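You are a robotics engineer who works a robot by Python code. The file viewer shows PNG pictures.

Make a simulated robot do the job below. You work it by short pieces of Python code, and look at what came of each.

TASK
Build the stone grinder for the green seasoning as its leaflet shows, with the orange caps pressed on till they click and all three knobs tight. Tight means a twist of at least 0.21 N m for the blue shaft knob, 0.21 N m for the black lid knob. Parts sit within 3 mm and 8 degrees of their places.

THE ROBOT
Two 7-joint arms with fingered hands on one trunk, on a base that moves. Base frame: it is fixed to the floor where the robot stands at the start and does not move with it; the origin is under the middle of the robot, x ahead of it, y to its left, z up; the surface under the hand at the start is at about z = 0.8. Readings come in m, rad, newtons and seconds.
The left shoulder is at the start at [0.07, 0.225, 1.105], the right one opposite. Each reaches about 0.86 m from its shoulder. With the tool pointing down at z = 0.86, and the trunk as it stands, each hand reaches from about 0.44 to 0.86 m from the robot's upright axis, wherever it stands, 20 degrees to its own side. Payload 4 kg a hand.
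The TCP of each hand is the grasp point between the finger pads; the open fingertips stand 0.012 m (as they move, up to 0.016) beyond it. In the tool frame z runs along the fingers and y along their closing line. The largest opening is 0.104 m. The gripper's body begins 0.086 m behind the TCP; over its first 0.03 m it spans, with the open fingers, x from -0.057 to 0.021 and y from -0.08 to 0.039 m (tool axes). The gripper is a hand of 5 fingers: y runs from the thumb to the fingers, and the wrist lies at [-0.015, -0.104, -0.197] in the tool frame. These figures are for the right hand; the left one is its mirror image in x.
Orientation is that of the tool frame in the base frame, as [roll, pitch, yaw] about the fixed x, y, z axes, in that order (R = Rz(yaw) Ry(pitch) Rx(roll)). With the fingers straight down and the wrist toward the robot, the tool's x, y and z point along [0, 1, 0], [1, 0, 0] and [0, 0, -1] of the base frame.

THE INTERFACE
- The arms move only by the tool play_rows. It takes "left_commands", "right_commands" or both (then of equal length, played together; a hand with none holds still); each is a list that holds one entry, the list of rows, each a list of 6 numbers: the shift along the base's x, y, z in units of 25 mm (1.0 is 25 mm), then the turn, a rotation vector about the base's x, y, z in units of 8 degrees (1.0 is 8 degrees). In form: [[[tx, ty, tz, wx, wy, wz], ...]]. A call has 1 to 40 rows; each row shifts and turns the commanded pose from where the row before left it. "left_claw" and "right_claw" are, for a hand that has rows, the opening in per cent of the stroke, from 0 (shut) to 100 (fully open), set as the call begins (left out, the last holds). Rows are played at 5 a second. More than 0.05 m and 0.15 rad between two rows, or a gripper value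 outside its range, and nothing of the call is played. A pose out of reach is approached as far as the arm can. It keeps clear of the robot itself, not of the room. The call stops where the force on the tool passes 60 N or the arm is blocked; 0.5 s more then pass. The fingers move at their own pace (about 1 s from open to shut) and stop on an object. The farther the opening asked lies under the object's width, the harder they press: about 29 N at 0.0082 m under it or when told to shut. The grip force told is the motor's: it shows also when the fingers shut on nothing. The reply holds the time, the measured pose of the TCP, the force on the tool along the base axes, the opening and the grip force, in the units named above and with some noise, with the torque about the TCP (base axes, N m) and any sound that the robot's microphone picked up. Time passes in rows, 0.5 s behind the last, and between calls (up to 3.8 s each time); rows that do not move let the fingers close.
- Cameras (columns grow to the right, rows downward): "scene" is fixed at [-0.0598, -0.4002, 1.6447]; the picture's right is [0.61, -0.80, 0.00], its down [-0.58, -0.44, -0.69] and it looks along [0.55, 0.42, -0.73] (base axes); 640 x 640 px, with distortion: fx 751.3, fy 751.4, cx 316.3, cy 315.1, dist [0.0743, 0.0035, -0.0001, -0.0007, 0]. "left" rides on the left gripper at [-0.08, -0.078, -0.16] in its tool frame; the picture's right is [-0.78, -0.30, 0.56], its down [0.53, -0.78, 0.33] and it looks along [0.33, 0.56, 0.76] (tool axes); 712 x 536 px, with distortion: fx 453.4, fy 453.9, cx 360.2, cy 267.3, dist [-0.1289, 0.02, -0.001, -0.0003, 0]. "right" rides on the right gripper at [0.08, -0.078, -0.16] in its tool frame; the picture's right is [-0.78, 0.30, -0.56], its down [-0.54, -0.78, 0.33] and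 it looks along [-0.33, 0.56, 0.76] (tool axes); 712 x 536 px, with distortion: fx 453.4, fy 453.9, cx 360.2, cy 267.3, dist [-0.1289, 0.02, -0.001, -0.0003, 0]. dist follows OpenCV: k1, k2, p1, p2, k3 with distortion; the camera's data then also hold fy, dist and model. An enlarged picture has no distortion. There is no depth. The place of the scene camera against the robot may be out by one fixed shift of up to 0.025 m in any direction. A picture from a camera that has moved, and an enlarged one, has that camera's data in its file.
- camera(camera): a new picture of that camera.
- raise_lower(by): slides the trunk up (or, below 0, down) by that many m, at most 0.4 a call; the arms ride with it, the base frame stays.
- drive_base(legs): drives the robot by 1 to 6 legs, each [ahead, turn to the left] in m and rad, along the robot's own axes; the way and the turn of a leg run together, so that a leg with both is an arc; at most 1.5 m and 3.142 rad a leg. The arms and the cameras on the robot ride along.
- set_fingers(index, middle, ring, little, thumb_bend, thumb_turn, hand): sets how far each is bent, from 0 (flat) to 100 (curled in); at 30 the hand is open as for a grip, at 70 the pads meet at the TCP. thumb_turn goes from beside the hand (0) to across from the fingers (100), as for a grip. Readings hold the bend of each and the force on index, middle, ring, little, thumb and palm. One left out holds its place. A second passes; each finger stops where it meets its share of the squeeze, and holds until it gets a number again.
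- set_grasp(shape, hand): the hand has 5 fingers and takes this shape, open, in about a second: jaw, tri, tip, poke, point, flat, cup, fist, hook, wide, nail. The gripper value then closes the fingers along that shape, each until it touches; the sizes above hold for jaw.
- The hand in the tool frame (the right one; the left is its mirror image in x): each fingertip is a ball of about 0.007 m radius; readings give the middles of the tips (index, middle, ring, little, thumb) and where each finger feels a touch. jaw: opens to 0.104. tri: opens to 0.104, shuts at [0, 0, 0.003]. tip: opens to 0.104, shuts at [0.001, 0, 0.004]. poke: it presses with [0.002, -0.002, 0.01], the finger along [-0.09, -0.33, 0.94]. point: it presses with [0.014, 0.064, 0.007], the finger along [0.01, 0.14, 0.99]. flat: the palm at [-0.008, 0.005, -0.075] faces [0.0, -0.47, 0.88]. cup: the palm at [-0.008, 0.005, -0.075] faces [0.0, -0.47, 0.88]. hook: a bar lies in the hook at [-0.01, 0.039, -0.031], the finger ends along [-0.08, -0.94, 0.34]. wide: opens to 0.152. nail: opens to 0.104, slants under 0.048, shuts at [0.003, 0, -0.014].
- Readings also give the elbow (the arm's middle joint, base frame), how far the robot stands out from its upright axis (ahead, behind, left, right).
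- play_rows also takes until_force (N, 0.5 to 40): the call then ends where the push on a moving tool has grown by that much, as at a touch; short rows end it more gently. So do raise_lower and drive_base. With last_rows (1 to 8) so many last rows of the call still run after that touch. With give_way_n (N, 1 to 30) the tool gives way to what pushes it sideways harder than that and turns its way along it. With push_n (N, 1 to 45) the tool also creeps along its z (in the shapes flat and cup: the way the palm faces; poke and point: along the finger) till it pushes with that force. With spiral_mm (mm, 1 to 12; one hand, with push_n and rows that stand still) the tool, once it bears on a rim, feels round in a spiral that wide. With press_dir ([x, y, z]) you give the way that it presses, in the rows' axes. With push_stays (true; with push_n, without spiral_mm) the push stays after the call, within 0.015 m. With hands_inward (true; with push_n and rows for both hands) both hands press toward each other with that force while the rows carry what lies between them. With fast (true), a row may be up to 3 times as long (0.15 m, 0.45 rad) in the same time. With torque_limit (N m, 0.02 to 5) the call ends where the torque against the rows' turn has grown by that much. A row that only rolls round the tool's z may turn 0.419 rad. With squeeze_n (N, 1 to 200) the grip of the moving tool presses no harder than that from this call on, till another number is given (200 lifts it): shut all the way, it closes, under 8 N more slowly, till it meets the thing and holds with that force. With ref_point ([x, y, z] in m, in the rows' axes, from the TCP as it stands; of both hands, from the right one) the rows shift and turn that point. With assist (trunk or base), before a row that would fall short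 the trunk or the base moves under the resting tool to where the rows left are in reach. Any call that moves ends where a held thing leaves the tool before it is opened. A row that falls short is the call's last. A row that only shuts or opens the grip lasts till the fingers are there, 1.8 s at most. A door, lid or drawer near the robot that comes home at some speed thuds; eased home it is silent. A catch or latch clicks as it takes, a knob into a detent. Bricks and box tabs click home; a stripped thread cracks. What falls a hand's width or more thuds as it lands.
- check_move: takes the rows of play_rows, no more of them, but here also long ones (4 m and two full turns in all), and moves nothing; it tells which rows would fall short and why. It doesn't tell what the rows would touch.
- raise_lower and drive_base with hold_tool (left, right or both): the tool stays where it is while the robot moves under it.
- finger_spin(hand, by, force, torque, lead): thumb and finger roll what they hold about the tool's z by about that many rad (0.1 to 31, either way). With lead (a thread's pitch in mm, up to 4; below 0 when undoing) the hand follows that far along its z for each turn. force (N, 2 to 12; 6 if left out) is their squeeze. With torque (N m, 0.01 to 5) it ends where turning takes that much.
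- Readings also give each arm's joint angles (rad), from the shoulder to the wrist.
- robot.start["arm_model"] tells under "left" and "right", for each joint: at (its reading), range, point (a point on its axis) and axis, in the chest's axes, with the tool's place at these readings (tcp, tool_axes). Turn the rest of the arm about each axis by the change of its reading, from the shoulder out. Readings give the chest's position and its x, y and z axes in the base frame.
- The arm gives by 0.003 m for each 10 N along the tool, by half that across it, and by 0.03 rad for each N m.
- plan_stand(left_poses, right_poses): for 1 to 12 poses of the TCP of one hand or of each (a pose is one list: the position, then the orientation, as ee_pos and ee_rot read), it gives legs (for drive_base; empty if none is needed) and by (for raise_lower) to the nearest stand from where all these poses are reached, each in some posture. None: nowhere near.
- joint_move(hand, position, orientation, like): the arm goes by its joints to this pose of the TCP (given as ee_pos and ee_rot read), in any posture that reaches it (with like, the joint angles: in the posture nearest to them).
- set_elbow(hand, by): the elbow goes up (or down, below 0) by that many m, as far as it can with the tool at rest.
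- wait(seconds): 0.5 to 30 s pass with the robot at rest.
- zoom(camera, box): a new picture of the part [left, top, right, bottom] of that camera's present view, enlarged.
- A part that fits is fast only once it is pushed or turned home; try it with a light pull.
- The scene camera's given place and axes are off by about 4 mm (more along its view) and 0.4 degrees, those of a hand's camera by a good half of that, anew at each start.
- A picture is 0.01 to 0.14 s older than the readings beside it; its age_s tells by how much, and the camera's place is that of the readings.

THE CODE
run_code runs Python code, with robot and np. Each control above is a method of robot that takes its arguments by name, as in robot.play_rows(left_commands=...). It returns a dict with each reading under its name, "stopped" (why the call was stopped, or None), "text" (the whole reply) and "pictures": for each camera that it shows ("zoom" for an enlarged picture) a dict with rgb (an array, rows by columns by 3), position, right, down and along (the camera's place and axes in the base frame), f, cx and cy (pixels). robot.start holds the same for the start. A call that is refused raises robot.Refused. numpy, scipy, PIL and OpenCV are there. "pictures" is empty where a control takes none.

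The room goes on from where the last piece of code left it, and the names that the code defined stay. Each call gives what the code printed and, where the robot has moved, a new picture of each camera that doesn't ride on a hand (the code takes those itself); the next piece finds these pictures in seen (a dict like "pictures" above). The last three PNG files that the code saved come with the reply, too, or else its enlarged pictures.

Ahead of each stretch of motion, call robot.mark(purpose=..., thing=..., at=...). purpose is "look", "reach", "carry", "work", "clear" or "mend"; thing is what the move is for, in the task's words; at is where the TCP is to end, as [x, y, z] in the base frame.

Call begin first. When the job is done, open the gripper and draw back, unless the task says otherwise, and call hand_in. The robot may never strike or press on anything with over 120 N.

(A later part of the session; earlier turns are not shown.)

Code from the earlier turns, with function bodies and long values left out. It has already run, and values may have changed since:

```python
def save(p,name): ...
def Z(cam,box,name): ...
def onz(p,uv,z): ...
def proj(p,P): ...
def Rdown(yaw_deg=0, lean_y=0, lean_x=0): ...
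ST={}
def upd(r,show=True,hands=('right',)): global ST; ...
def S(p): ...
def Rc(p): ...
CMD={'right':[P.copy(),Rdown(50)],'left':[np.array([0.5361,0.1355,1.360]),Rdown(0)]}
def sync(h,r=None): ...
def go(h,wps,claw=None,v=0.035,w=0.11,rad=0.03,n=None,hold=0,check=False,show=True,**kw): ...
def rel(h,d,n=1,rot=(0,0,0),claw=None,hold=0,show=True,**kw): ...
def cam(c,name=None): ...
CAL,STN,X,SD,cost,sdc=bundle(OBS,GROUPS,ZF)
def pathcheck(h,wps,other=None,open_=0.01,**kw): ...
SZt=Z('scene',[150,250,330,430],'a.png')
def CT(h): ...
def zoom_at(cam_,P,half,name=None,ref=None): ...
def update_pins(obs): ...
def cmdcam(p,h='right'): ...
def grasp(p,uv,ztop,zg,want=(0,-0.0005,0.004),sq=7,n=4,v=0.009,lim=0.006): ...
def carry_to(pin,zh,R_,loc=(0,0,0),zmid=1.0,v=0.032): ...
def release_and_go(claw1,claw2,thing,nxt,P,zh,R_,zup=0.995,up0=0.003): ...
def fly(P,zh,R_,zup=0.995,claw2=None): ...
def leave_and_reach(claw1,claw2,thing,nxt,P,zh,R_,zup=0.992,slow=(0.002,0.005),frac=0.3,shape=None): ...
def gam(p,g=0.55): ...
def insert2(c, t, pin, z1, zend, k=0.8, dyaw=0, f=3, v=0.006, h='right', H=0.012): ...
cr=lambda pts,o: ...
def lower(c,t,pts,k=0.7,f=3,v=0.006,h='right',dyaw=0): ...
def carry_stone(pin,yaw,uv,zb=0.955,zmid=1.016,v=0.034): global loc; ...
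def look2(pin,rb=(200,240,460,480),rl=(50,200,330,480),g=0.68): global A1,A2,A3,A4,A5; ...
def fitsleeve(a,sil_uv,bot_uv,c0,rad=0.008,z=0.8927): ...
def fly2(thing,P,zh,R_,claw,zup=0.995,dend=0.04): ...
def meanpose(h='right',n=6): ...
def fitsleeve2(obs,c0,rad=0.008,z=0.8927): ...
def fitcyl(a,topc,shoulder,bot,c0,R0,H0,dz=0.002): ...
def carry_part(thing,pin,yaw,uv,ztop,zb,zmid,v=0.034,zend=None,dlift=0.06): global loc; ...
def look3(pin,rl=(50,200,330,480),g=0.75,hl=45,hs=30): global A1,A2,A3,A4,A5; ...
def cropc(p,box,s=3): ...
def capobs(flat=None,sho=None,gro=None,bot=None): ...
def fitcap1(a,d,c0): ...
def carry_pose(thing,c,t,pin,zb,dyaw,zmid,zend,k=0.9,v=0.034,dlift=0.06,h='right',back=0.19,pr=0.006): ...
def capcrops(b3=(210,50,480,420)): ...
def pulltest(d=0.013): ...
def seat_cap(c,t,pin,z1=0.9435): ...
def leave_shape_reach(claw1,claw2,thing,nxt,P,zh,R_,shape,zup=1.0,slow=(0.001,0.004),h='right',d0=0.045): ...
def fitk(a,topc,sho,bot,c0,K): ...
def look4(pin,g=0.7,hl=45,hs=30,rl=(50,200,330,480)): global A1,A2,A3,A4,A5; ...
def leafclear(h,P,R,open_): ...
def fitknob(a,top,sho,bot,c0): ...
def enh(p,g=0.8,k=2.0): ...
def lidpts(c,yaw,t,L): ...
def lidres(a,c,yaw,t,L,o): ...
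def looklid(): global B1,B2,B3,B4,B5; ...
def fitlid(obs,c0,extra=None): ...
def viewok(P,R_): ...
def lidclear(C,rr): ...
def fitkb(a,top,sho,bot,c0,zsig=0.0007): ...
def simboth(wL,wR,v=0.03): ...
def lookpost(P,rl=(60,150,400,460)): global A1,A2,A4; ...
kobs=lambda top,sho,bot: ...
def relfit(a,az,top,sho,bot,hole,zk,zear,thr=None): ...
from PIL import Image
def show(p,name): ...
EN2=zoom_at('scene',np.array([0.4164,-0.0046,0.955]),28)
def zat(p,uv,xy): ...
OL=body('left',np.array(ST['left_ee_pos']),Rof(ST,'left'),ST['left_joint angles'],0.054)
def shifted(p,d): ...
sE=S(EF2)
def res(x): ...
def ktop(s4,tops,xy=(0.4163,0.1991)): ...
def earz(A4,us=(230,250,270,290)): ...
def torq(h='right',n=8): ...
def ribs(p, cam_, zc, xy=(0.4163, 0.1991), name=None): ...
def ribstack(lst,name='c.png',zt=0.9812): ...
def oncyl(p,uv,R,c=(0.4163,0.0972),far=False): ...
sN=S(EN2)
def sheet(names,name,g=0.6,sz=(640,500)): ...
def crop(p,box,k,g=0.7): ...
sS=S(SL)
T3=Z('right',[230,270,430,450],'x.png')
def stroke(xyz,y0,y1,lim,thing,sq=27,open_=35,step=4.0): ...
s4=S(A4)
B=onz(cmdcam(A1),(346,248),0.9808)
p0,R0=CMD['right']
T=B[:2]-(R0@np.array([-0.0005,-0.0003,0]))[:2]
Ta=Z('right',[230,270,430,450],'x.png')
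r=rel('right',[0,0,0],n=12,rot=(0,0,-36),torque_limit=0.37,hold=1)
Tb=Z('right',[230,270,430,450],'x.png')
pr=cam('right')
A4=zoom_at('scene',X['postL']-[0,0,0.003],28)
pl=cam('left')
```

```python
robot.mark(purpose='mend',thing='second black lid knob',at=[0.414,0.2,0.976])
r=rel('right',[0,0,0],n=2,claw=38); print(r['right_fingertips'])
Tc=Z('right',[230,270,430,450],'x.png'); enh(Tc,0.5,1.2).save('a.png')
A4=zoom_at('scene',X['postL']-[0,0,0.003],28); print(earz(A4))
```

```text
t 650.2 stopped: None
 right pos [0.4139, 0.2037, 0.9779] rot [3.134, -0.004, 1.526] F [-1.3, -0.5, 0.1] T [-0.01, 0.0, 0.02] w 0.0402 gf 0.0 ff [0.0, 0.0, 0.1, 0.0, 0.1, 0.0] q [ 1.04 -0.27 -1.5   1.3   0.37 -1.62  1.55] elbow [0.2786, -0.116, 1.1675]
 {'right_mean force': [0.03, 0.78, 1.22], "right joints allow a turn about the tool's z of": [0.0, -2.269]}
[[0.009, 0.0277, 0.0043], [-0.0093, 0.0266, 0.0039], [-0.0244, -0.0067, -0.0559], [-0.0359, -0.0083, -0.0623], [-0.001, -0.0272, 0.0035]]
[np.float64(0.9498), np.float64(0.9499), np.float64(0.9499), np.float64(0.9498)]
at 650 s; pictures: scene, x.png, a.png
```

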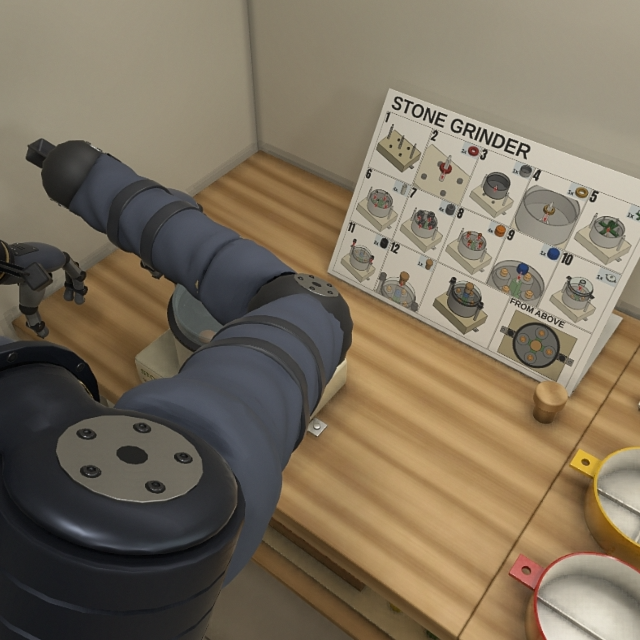

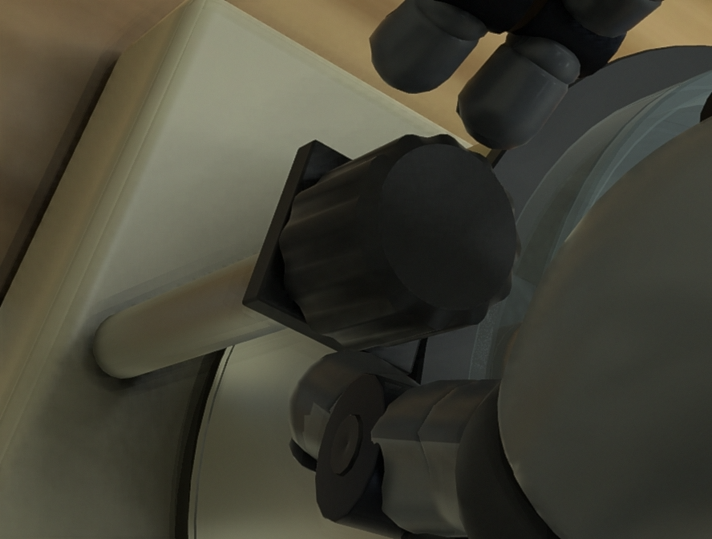

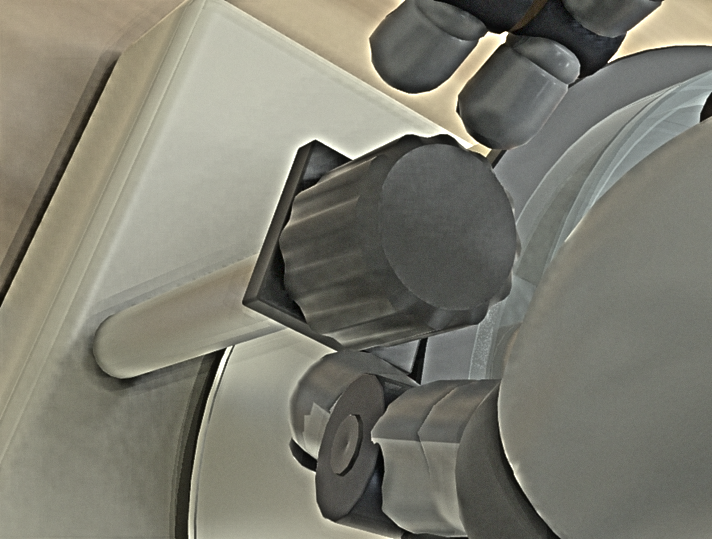

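```python
sT=S(SZt); u=proj(sT,X['postR'])[0]; print(u,SZt['f'])
b=(int(u[0])-40,int(u[1])-30,int(u[0])+40,int(u[1])+70); print(b); crop(SZt,b,8).save('a.png')
ribstack([(T3,(442,221)),(Ta,(440,216)),(Tc,(449,228))])
for n in ('SZu','SZv','SZw','SZx','SC','SB','C6','A5'):
    p=globals()[n]
    if abs(p['position'][2]-1.6447)<0.02: print(n,p['f'],proj(S(p),X['postR'])[0].round(0))
```

```text
[521.3546 296.474 ] 2675.4
(481, 266, 561, 366)
SZu 4012.2 [623. 471.]
SZv 4009.4 [623. 338.]
SZw 3438.6 [579. 290.]
SZx 4811.3 [549. 616.]
SC 4036.6 [-602. -752.]
SB 6050.9 [ -823. -1486.]
at 650 s; pictures: a.png, c.png
```

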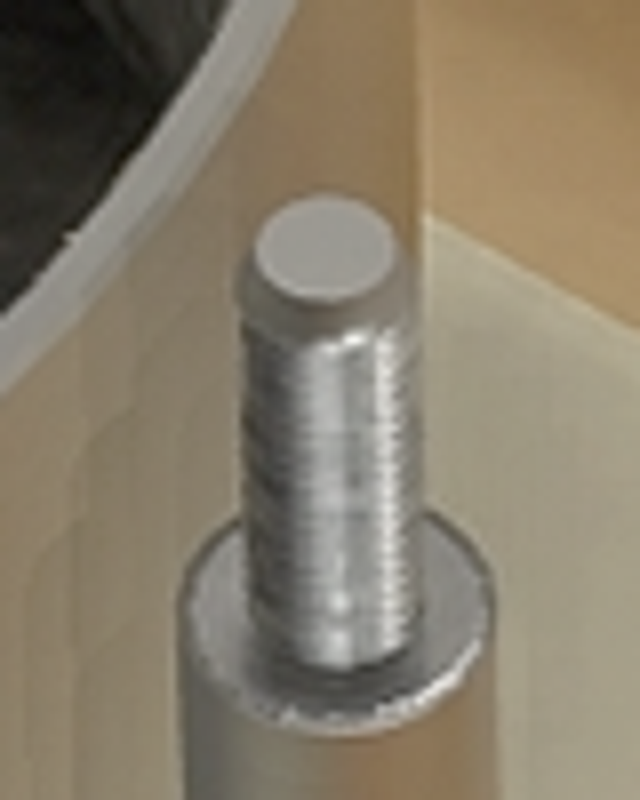

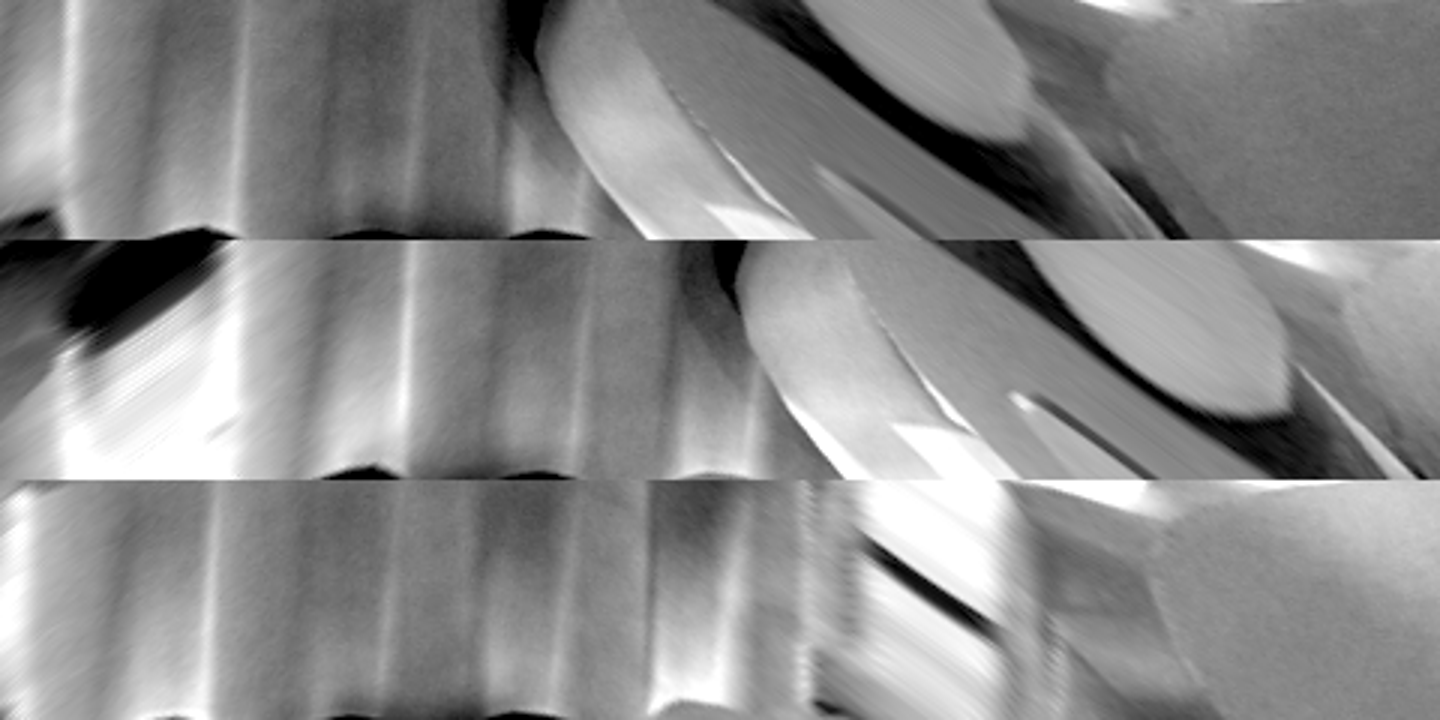

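```python
f8=lambda u,v:(481+u/8-0.5,266+v/8-0.5)
print('postR top',zat(sT,f8(327,248),(0.4164,-0.0046)),'shoulder',zat(sT,f8(337,608),(0.4164,-0.0046)))
print('k1 top',zat(sN,(320.5,165),(0.4164,-0.0046)))
print('near ear corners',[zat(sN,uv,xy) for uv,xy in (((350,459),(0.4036,-0.0185)),((504,307),(0.4308,-0.0185)),((139,333),(0.4036,0.0105)))])
print('postL top',zat(sE,(304,225),(0.4163,0.1991)), 'shoulder',zat(sS,(60+271/5-.5,400+452/5-.5),(0.4163,0.1991)))
print('k2 top',zat(s4,(326,237),(0.4163,0.1991)))
```

```text
postR top (np.float64(0.9714), array([ 0.1, -0. ])) shoulder (np.float64(0.9483), array([ 0.3, -0. ]))
k1 top (np.float64(0.9802), array([-3.3,  0.1]))
near ear corners [(np.float64(0.9544), array([ 0.4, -0. ])), (np.float64(0.9544), array([ 2.7, -0. ])), (np.float64(0.9548), array([-1. ,  0.1]))]
postL top (np.float64(0.9718), array([ 0., -0.])) shoulder (np.float64(0.9492), array([ 0.1, -0. ]))
k2 top (np.float64(0.9813), array([-18.9,   3.5]))
at 650 s; pictures: none, as the robot has not moved
```

```python
h='right'; p0,R0=CMD[h]
R_=Rdown(28)
wA=[(np.r_[0.4135,0.2015,1.005],Rdown(2)),(np.r_[0.42,0.15,1.045],Rdown(12))]
wB=[(np.r_[0.42,0.03,1.045],Rdown(25)),(np.r_[0.4155,-0.0046,1.015],R_),(np.r_[0.4155,-0.0046,0.997],R_)]
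print(pathcheck(h,wA+wB,other=OL,open_=0.04))
robot.mark(purpose='clear',thing='second black lid knob',at=[0.42,0.15,1.045])
r=go(h,wA,v=0.025,rad=0.02)
robot.mark(purpose='reach',thing='first black lid knob',at=[0.416,-0.005,0.975])
upd(robot.set_grasp(shape='tip',hand=h),False)
r=go(h,wB,claw=38,v=0.03,rad=0.02,hold=1)
A1=Z('right',[230,270,430,450],'x.png'); enh(A1,0.5,1.2).save('a.png')
A4=zoom_at('scene',X['postL']-[0,0,0.003],28);Image.fromarray(gam(A4,0.6)).save('c.png'); print(earz(A4), r['right_fingertips'])
A2=Z('right',[0,0,420,420],'x.png'); enh(A2,0.6,0.8).save('b.png');enh(A1,0.5,1.2).save('a.png');Image.fromarray(gam(A4,0.6)).save('c.png')
```

```text
({'wall': 0.147, 'pL': 0.037, 'pR': 0.04, 'sh': 0.083, 'margin': 0.15, 'err': -0.0003, 'other': 0.059}, array([ 1.05,  0.52, -1.41,  2.  ,  0.59, -1.27,  1.  ]), array([ 0.267, -0.371,  1.178]), 11)
t 652.0 stopped: None
 right pos [0.4208, 0.1488, 1.0461] rot [3.136, 0.005, 1.779] F [-0.2, 0.6, -1.0] T [0.01, 0.0, 0.01] w 0.0399 gf 0.1 ff [0.1, 0.0, 0.1, 0.1, 0.1, 0.0] q [ 1.25 -0.03 -1.51  1.64  0.62 -1.56  1.4 ] elbow [0.3236, -0.1971, 1.2238]
 {"right joints allow a turn about the tool's z of": [1.047, -2.443]}
t 655.5 stopped: None
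 right pos [0.4154, -0.0052, 0.9962] rot [3.136, 0.004, 2.054] F [0.1, 0.0, -0.1] T [0.0, -0.02, -0.02] w 0.0381 gf 0.0 ff [0.0, 0.1, 0.1, 0.1, 0.1, 0.0] q [ 1.18  0.53 -1.56  2.    0.61 -1.21  1.11] elbow [0.2831, -0.3749, 1.2131]
 {"right joints allow a turn about the tool's z of": [2.094, -3.665]}
[np.float64(0.9498), np.float64(0.9499), np.float64(0.9499), np.float64(0.9498)] [[0.0, 0.026, 0.0038], [-0.0088, -0.0037, -0.0467], [-0.0252, -0.0069, -0.0548], [-0.0359, -0.0083, -0.0623], [0.001, -0.0265, 0.0029]]
at 656 s; pictures: scene, b.png, a.png, c.png
```

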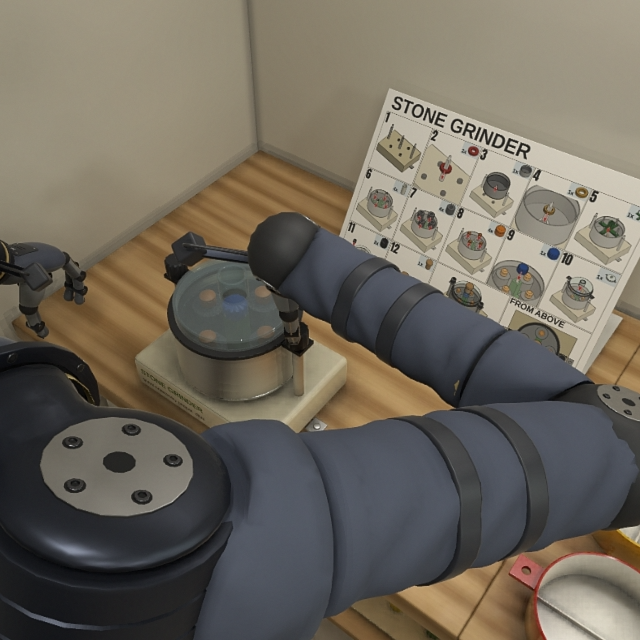

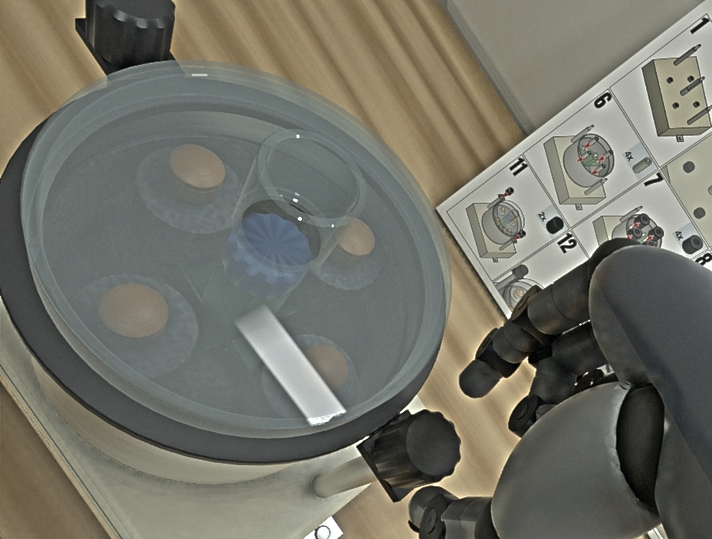

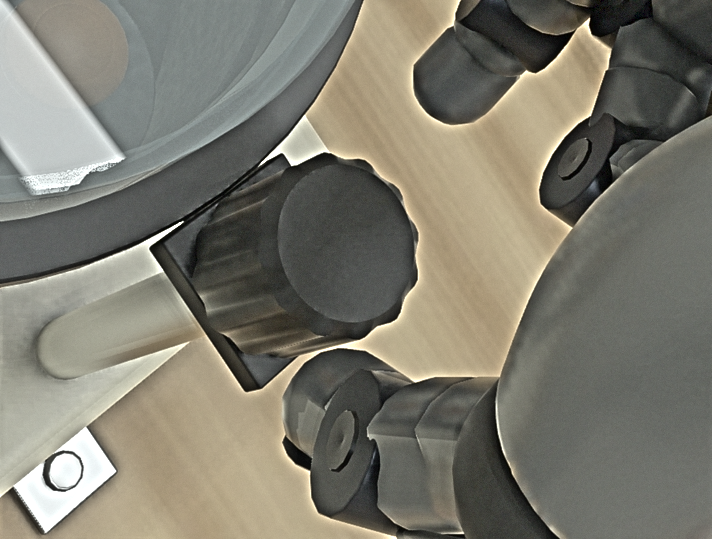

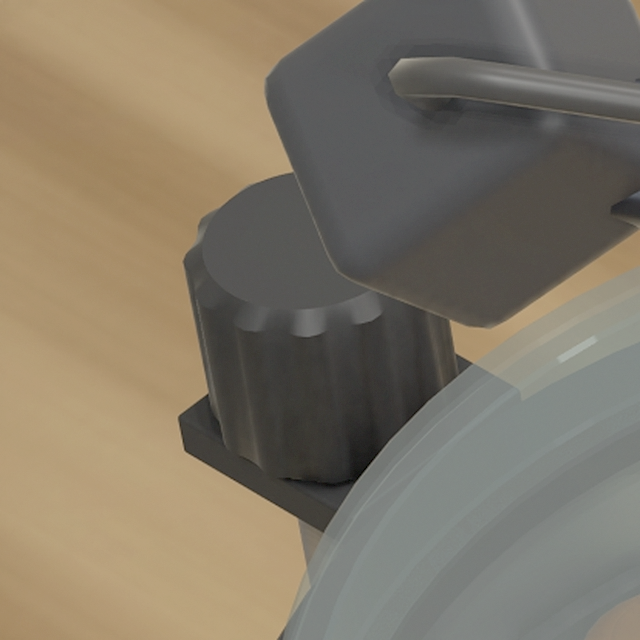

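```python
EN3=zoom_at('scene',np.array([0.4164,-0.0046,0.955]),28); Image.fromarray(gam(EN3,0.55)).save('c.png')
a=cmdcam(A1); p0,R0=CMD['right']
B=onz(a,(345,242),0.9802); print(B,R0.T@(B-p0))
W=R0.T@(onz(a,(440,219),p0[2]+0.0058)-p0); print('want',W)
T=B[:2]-(R0@W)[:2]; print(T)
robot.mark(purpose='reach',thing='first black lid knob',at=np.r_[T,0.974].round(3).tolist())
go('right',[(np.r_[T,0.988],None),(np.r_[T,0.9745],None)],v=0.008,rad=0.003,show=False,hold=1)
Ua=Z('right',[230,270,430,450],'x.png'); enh(Ua,0.5,1.2).save('a.png'); Image.fromarray(gam(EN3,0.55)).save('c.png')
print(ST['right_ee_pos'])
```

```text
[ 0.4139 -0.0031  0.9802] [ 0.0021 -0.0007  0.0168]
want [-0.0004 -0.0005 -0.0058]
[ 0.4142 -0.0025]
[0.4153, -0.0022, 0.9745]
at 657 s; pictures: scene, x.png, a.png, c.png
```

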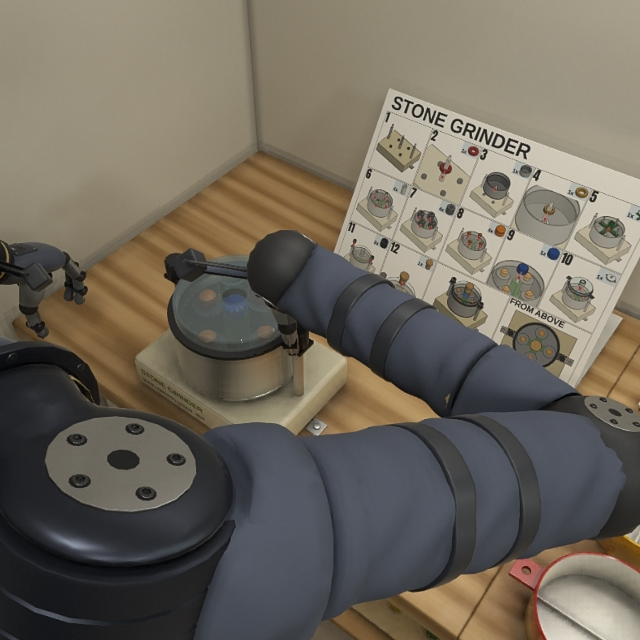

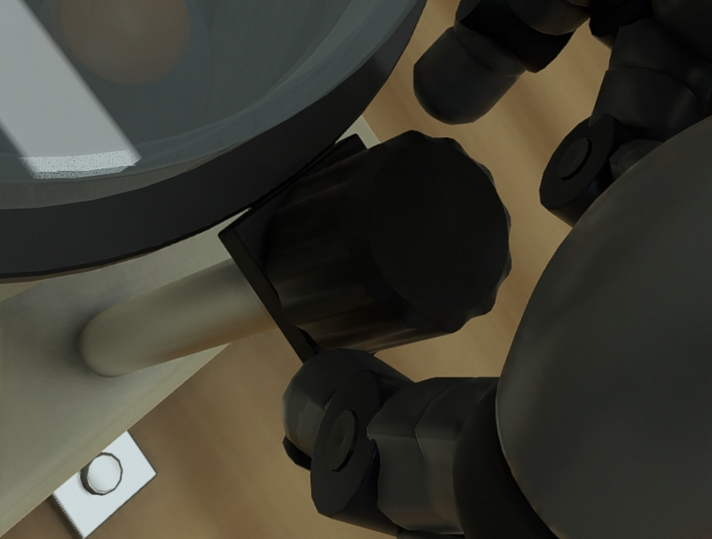

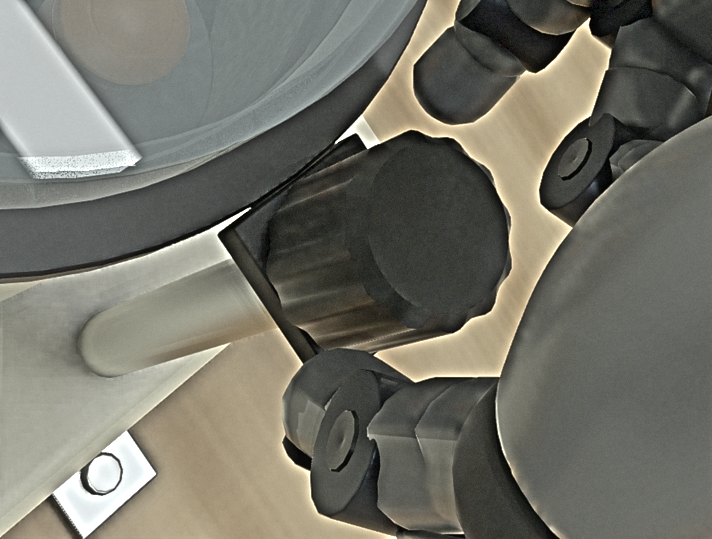

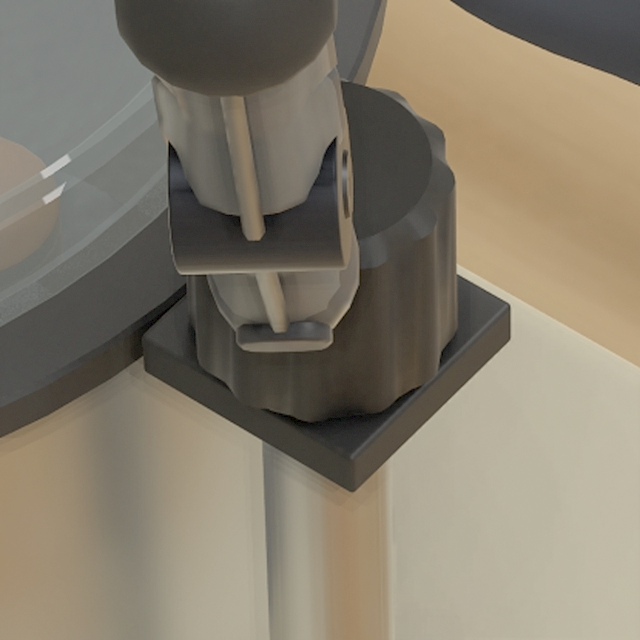

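```python
robot.mark(purpose='work',thing='first black lid knob',at=np.r_[T,0.974].round(3).tolist())
r=rel('right',[0,0,0],n=3,claw=0,squeeze_n=25); print(r['right_fingertips'])
Ua=Z('right',[230,270,430,450],'x.png')
r=rel('right',[0,0,0],n=8,rot=(0,0,-20),torque_limit=0.29,hold=1); print(r['right_fingertips'])
Ub=Z('right',[230,270,430,450],'x.png')
enh(Ua,0.5,1.2).save('a.png');enh(Ub,0.5,1.2).save('b.png')
ribstack([(Ua,(437,222)),(Ub,(440,222))],zt=0.9802)
```

```text
t 658.9 stopped: None
 right pos [0.4149, -0.0026, 0.9751] rot [3.136, 0.002, 2.054] F [-0.5, 2.6, -0.2] T [0.06, -0.01, 0.03] w 0.0202 gf 25.4 ff [23.1, 0.0, 0.0, 0.0, 22.2, 0.0] q [ 1.13  0.52 -1.58  1.97  0.55 -1.18  1.12] elbow [0.2775, -0.3713, 1.1981]
 {'right_mean force': [-0.1, 0.56, 0.07], 'right_touch': [[0.0001, 0.0133, 0.0047], None, None, None, [-0.0009, -0.0152, 0.003]], "right joints allow a turn about the tool's z of": [2.094, -3.665]}
[[0.001, 0.0152, 0.0037], [-0.0084, -0.0039, -0.0548], [-0.0253, -0.0074, -0.0614], [-0.0376, -0.007, -0.0664], [-0.0003, -0.0194, 0.0029]]
t 661.1 stopped: None
 right pos [0.4154, -0.0017, 0.9729] rot [3.136, -0.003, 1.715] F [-0.2, 1.7, -0.9] T [0.02, -0.03, 0.17] w 0.0191 gf 24.9 ff [24.8, 0.1, 0.0, 0.0, 24.9, 0.0] q [ 1.08  0.42 -1.55  1.96  0.44 -1.46  1.42] elbow [0.2822, -0.344, 1.1784]
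 {'right_touch': [[0.0004, 0.0122, 0.005], None, None, None, [-0.004, -0.0141, 0.0018]], "right joints allow a turn about the tool's z of": [1.745, -4.014]}
[[0.001, 0.0152, 0.0037], [-0.0094, -0.002, -0.0591], [-0.0247, -0.0032, -0.0658], [-0.0379, -0.0052, -0.071], [-0.0055, -0.0189, 0.0013]]
at 661 s; pictures: scene, a.png, b.png, c.png
```

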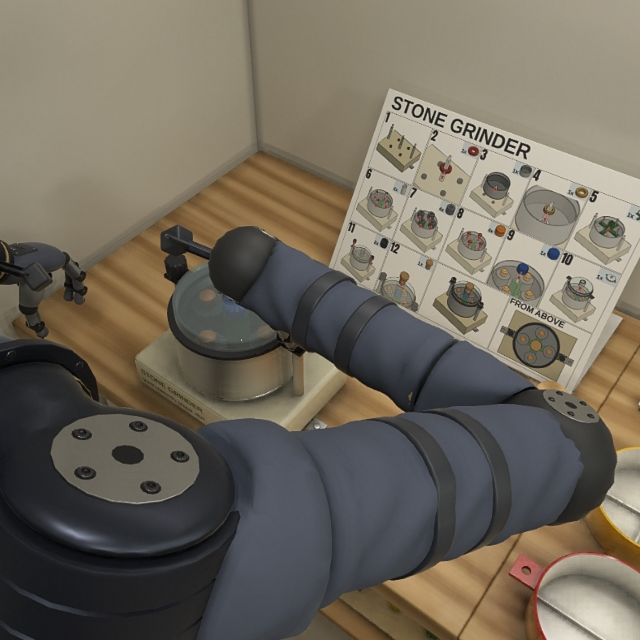

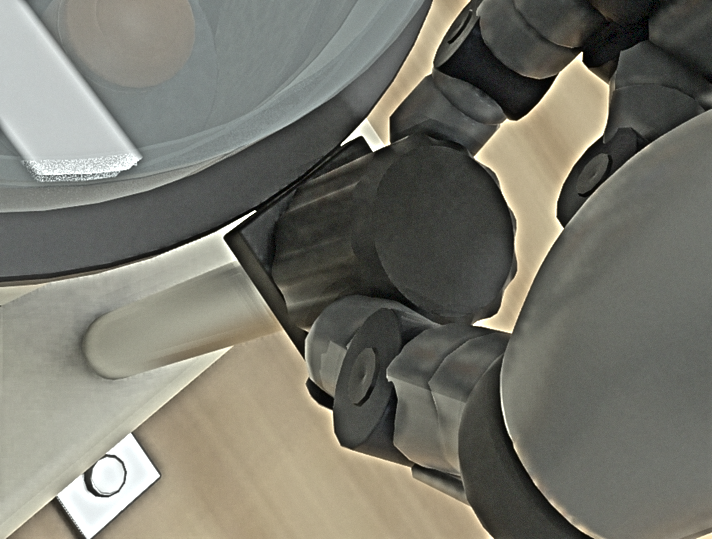

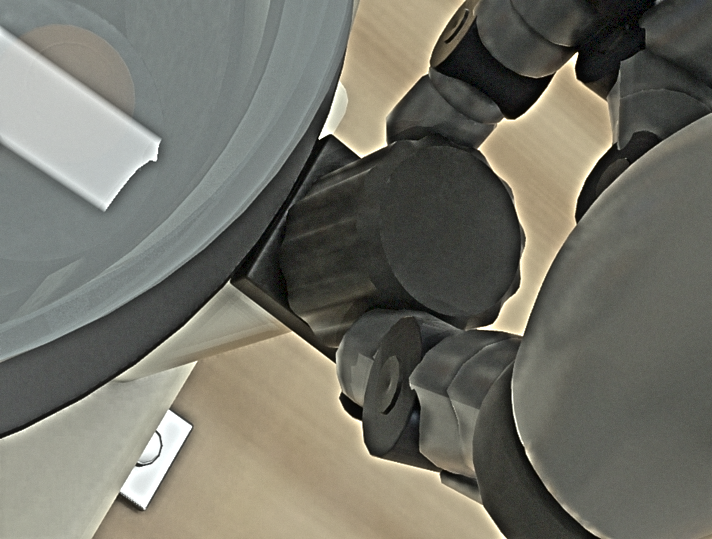

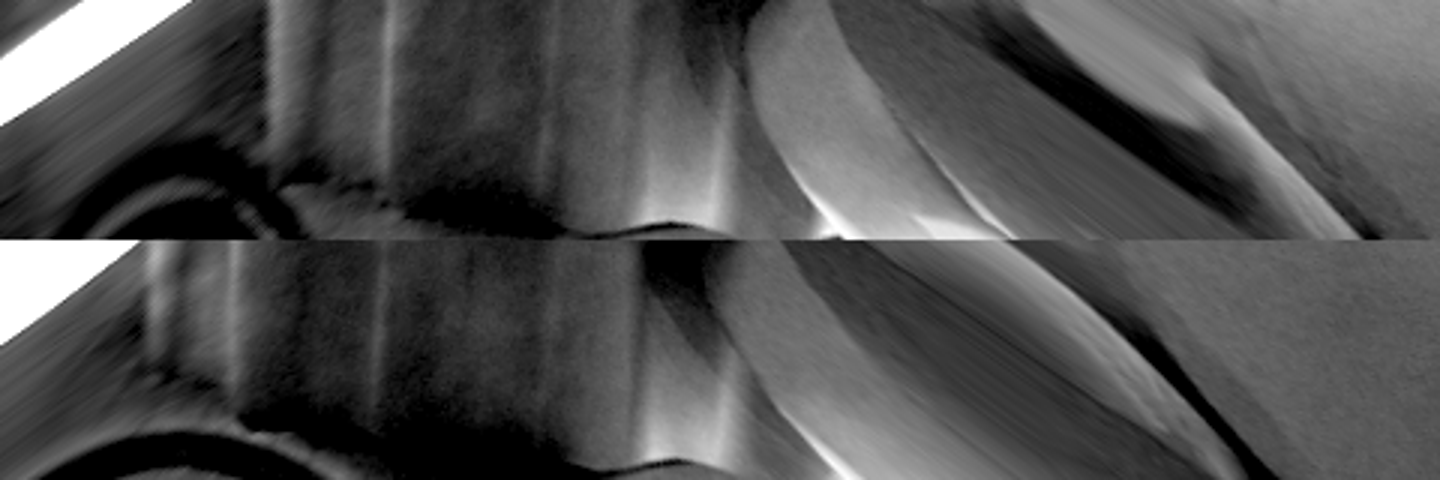

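```python
r=rel('right',[-0.0003,-0.0028,0.0005],n=4,rot=(0,0,-4),torque_limit=0.16,hold=1); print(r['right_fingertips'])
Uc=Z('right',[230,270,430,450],'x.png')
enh(Uc,0.5,1.2).save('b.png')
def ribstack(lst,name='c.png',zt=0.9812):
    rows=[]
    for p,uvt in lst:
        a=Rc(p); B=onz(a,uvt,zt); im=ribs(p,a,zt-0.0252,B[:2]); rows.append(im/np.median(im[:,80:220]))
    im=np.vstack(rows); im=np.clip((im-0.5)/1.3,0,1)**0.7*255
    Image.fromarray(im.astype(np.uint8)).resize((1440,im.shape[0]*3)).save(name)
EN4=zoom_at('scene',np.array([0.4164,-0.0046,0.955]),28); Image.fromarray(gam(EN4,0.55)).save('a.png')
```

```text
t 663.4 stopped: None
 right pos [0.4224, -0.0044, 0.9771] rot [3.131, -0.002, 1.639] F [8.9, 4.3, 3.1] T [0.02, 0.17, 0.07] w 0.0112 gf 24.5 ff [8.5, 0.1, 0.1, 0.0, 0.5, 0.0] q [ 1.07  0.4  -1.53  1.95  0.43 -1.52  1.47] elbow [0.2822, -0.3372, 1.175]
 {'right_touch': [[0.0013, 0.0069, 0.0042], None, None, None, [0.0049, 0.0056, -0.0032]], "right joints allow a turn about the tool's z of": [1.571, -4.014]}
[[0.0021, 0.0109, 0.0044], [-0.008, -0.001, -0.0587], [-0.0247, -0.0032, -0.0658], [-0.0379, -0.0052, -0.071], [0.0101, 0.0099, -0.0079]]
at 663 s; pictures: scene, x.png, b.png, a.png
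```

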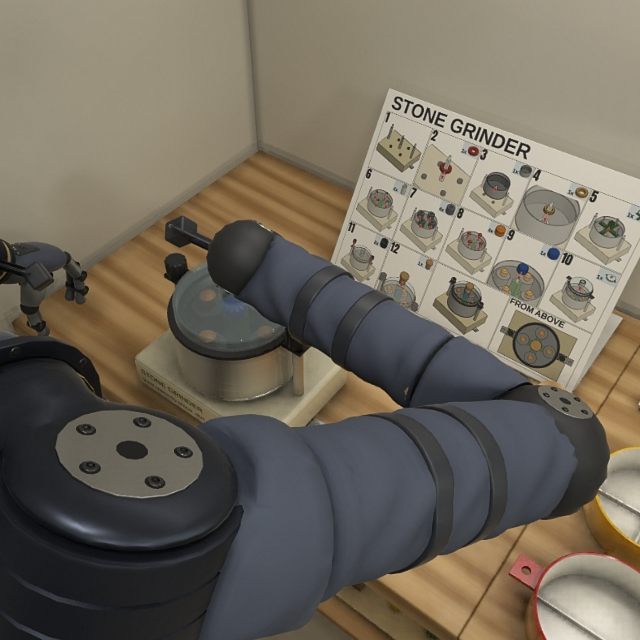

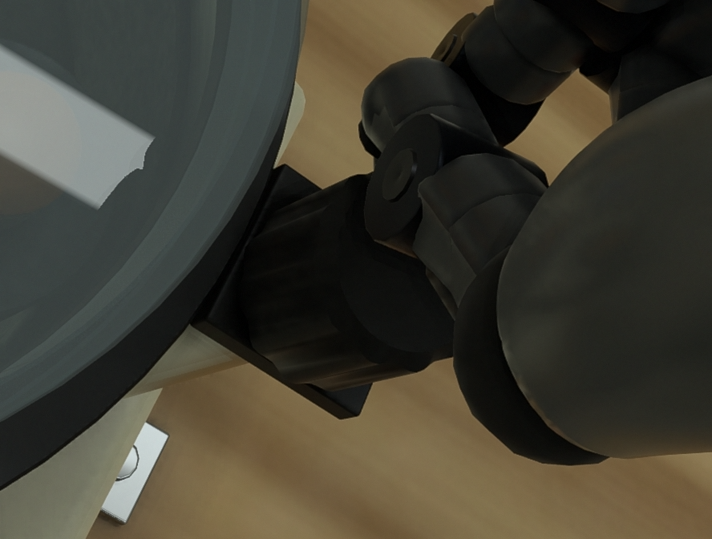

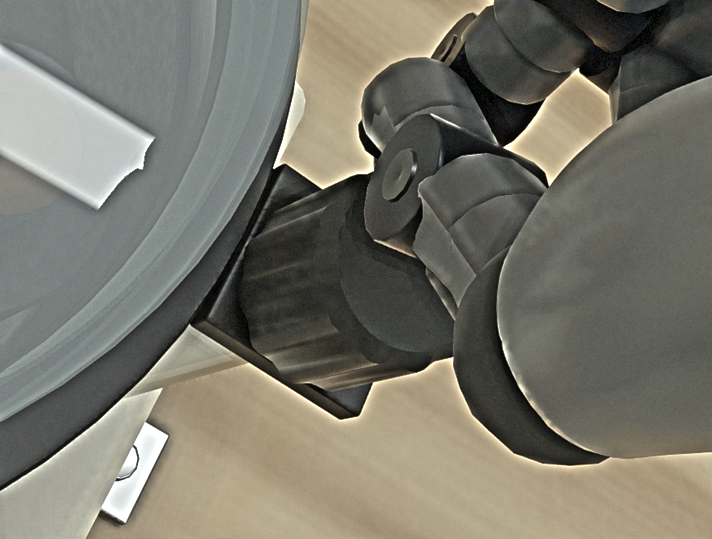

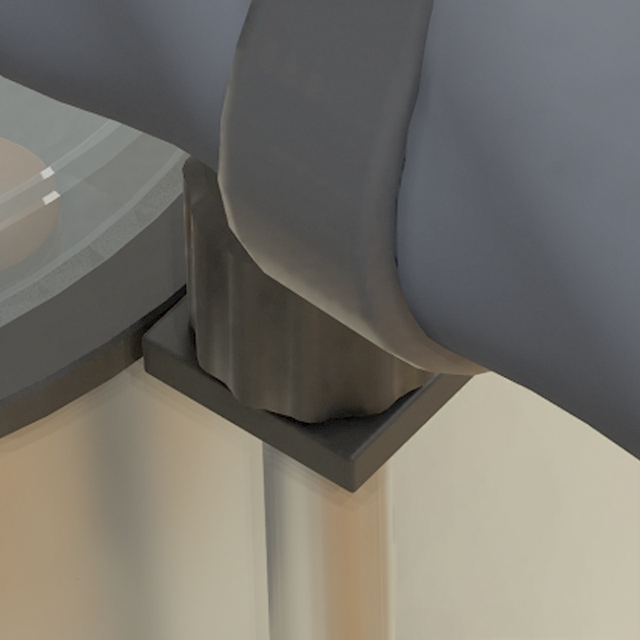

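```python
robot.mark(purpose='mend',thing='first black lid knob',at=[0.415,-0.004,0.997])
r=upd(robot.set_fingers(index=56,hand='right'),False); print(r['right_force'],r['right_ee_pos'])
sync('right'); p0,R0=CMD['right']
r=go('right',[(p0+[0.001,0,0.015],None),(np.array([0.4146,-0.0035,1.0]),Rdown(24))],v=0.02,w=0.12,rad=0.008,show=False)
r=rel('right',[0,0,0],n=1,claw=38,show=False)
r=go('right',[(np.array([0.4146,-0.0035,0.993]),None)],v=0.004,hold=1); print(r['right_fingertips'])
A1=Z('right',[230,270,430,450],'x.png'); enh(A1,0.5,1.2).save('a.png')
```

```text
[0.9, 1.3, 3.1] [0.4154, -0.0061, 0.9753]
t 668.2 stopped: None
 right pos [0.4139, -0.0037, 0.9914] rot [-3.141, -0.003, 1.99] F [-0.5, -0.1, 0.5] T [0.0, 0.03, 0.01] w 0.0402 gf 0.1 ff [0.1, 0.1, 0.1, 0.1, 0.1, 0.0] q [ 1.14  0.51 -1.54  2.    0.57 -1.27  1.16] elbow [0.2796, -0.3674, 1.1995]
 {"right joints allow a turn about the tool's z of": [1.92, -3.84]}
[[-0.0003, 0.0272, 0.004], [-0.0078, -0.0044, -0.0472], [-0.0256, -0.0067, -0.0557], [-0.0357, -0.0076, -0.062], [-0.0002, -0.0284, 0.0035]]
at 668 s; pictures: scene, x.png, a.png
```

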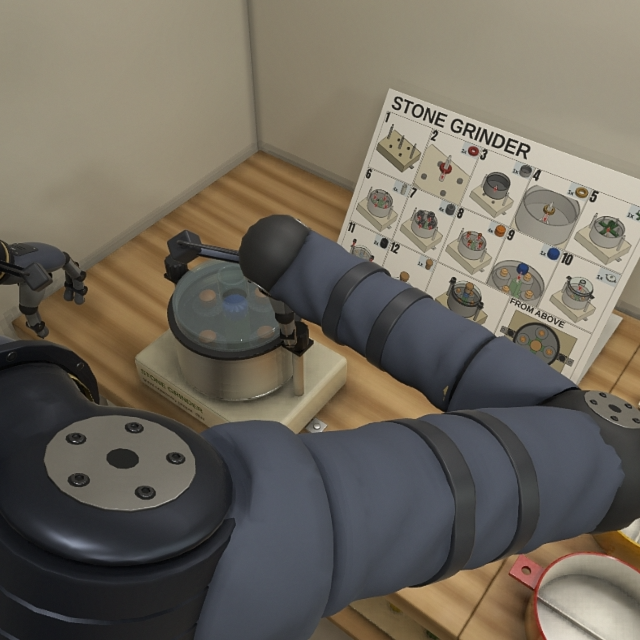

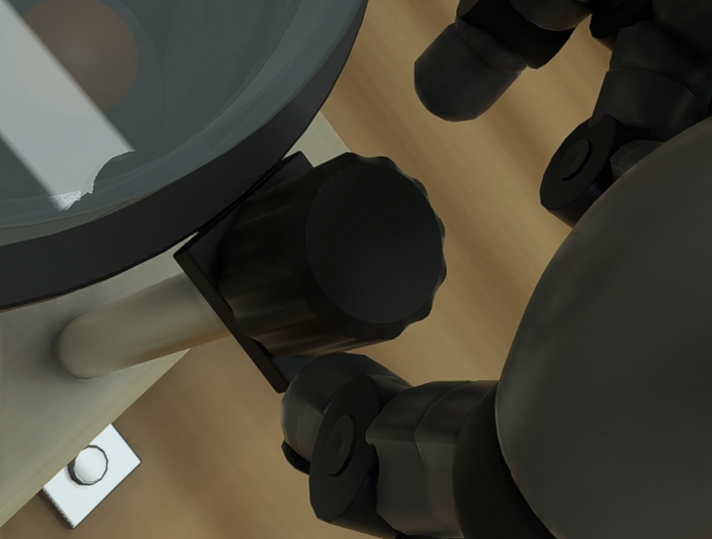

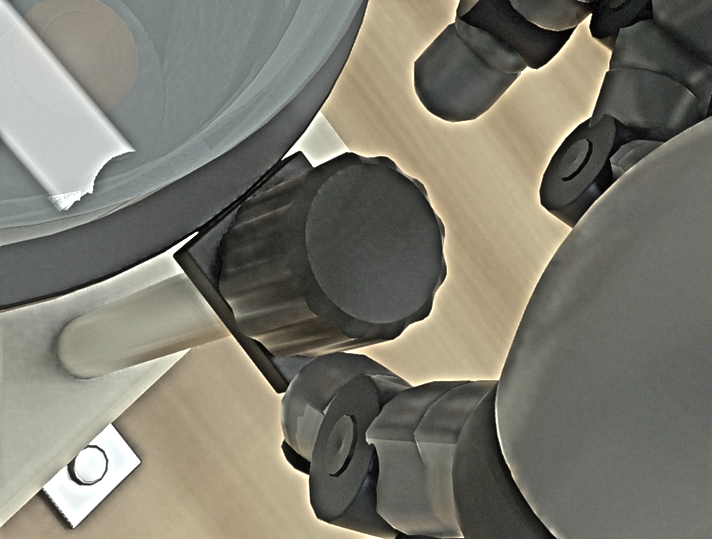

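```python
ribstack([(Ua,(441,226)),(Ub,(451,232)),(A1,(373,243))],zt=0.9802)
a=cmdcam(A1); p0,R0=CMD['right']
B=onz(a,(373,243),0.9802+0.0016); print(B,R0.T@(B-p0))
B=onz(a,(373,243),0.9802); print(B,R0.T@(B-p0))
print(onz(Rc(A1),(373,243),0.9802))
```

```text
[ 0.4135 -0.0037  0.9818] [ 0.0002 -0.0011  0.0112]
[ 0.4145 -0.0041  0.9802] [-0.0005 -0.0003  0.0128]
[ 0.4147 -0.0059  0.9802]
at 668 s; pictures: c.png
```

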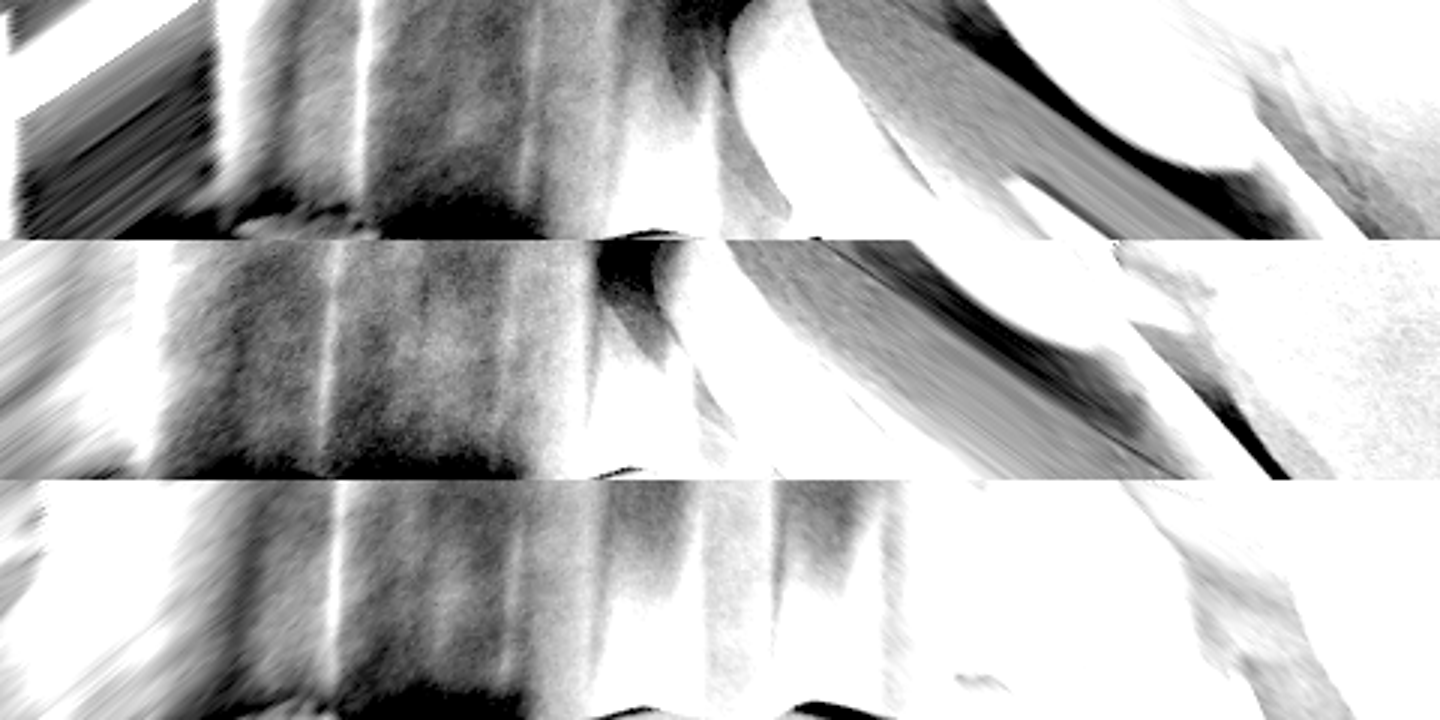

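```python
EN5=zoom_at('scene',np.array([0.4164,-0.0046,0.955]),28)
import cv2
def unw(p,xy,zc,az0=130,az1=320):
    g=np.asarray(p['rgb']).astype(np.float32).mean(2); az=np.radians(np.arange(az0,az1,1/6)); zs=np.linspace(zc+0.012,zc-0.002,120)
    Pts=np.array([[xy[0]+0.0142*np.cos(t),xy[1]+0.0142*np.sin(t),z] for z in zs for t in az]); uv=proj(S(p),Pts).reshape(len(zs),len(az),2).astype(np.float32)
    im=cv2.remap(g,uv[...,0],uv[...,1],cv2.INTER_LINEAR); return im
U=[unw(p,(0.4166,-0.0048),0.955) for p in (EN2,EN3,EN4,EN5)]
im=np.vstack([u/np.median(u[60:90,300:800]) for u in U]); Image.fromarray((np.clip((im-0.4)/1.6,0,1)**0.8*255).astype(np.uint8)).save('c.png')
```

```text
at 668 s; pictures: c.png
```

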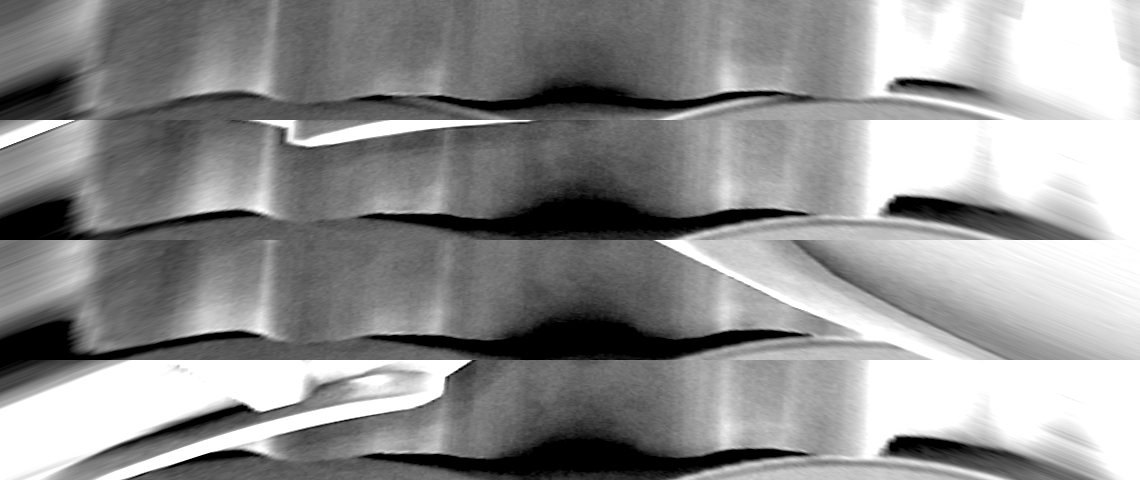

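```python
B=np.array([0.4140,-0.0039]); T=B-(R0@np.array([0.0003,-0.0005,0]))[:2]; print(T)
robot.mark(purpose='work',thing='first black lid knob',at=np.r_[T,0.971].round(3).tolist())
go('right',[(np.r_[T,0.985],None),(np.r_[T,0.9715],None)],v=0.008,rad=0.003,show=False)
r=rel('right',[0,0,0],n=4,claw=0,squeeze_n=28); print(r['right_fingertips'])
Ua=Z('right',[230,270,430,450],'x.png')
r=rel('right',[0.0003,-0.0009,0],n=5,rot=(0,0,-10),torque_limit=0.27,hold=1); print(r['right_fingertips'])
Ub=Z('right',[230,270,430,450],'x.png')
enh(Ua,0.5,1.2).save('a.png');enh(Ub,0.5,1.2).save('b.png')
def k1ang(*ps_):
    U=[unw(p,(0.4166,-0.0048),0.955) for p in ps_]
    im=np.vstack([u/np.median(U[0][60:90,300:800]) for u in U]); Image.fromarray((np.clip((im-0.4)/1.6,0,1)**0.8*255).astype(np.uint8)).save('c.png')
EN6=zoom_at('scene',np.array([0.4164,-0.0046,0.955]),28); k1ang(EN5,EN6)
```

```text
[ 0.4146 -0.004 ]
t 671.6 stopped: None
 right pos [0.4157, -0.0038, 0.9705] rot [3.141, -0.001, 1.99] F [-0.5, 0.4, -0.6] T [0.04, -0.03, -0.07] w 0.0225 gf 28.1 ff [23.8, 0.0, 0.0, 0.0, 24.5, 0.0] q [ 1.1   0.5  -1.56  1.96  0.52 -1.23  1.16] elbow [0.2745, -0.367, 1.1867]
 {'right_mean force': [-0.2, -0.38, 0.1], 'right_touch': [[0.0012, 0.014, 0.0032], None, None, None, [0.0017, -0.0134, 0.0019]], "right joints allow a turn about the tool's z of": [2.094, -3.665]}
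[[0.0016, 0.0179, 0.0033], [-0.009, -0.004, -0.0548], [-0.0241, -0.0079, -0.0619], [-0.0371, -0.0063, -0.0672], [0.001, -0.0177, 0.001]]
t 673.1 stopped: None
 right pos [0.4143, -0.0024, 0.9702] rot [-3.139, 0.002, 1.815] F [-1.3, 3.1, 0.3] T [0.02, -0.04, 0.08] w 0.0215 gf 28.2 ff [24.0, 0.1, 0.0, 0.1, 24.8, 0.1] q [ 1.08  0.45 -1.55  1.96  0.47 -1.38  1.33] elbow [0.2799, -0.3504, 1.1828]
 {'right_touch': [[0.001, 0.0129, 0.0026], None, None, None, [-0.0019, -0.0134, 0.0016]], "right joints allow a turn about the tool's z of": [1.92, -3.84]}
[[0.0018, 0.0165, 0.0029], [-0.0077, -0.0027, -0.059], [-0.025, -0.0053, -0.0653], [-0.0381, -0.0059, -0.0705], [-0.002, -0.018, 0.0027]]
at 673 s; pictures: scene, a.png, b.png, c.png
```

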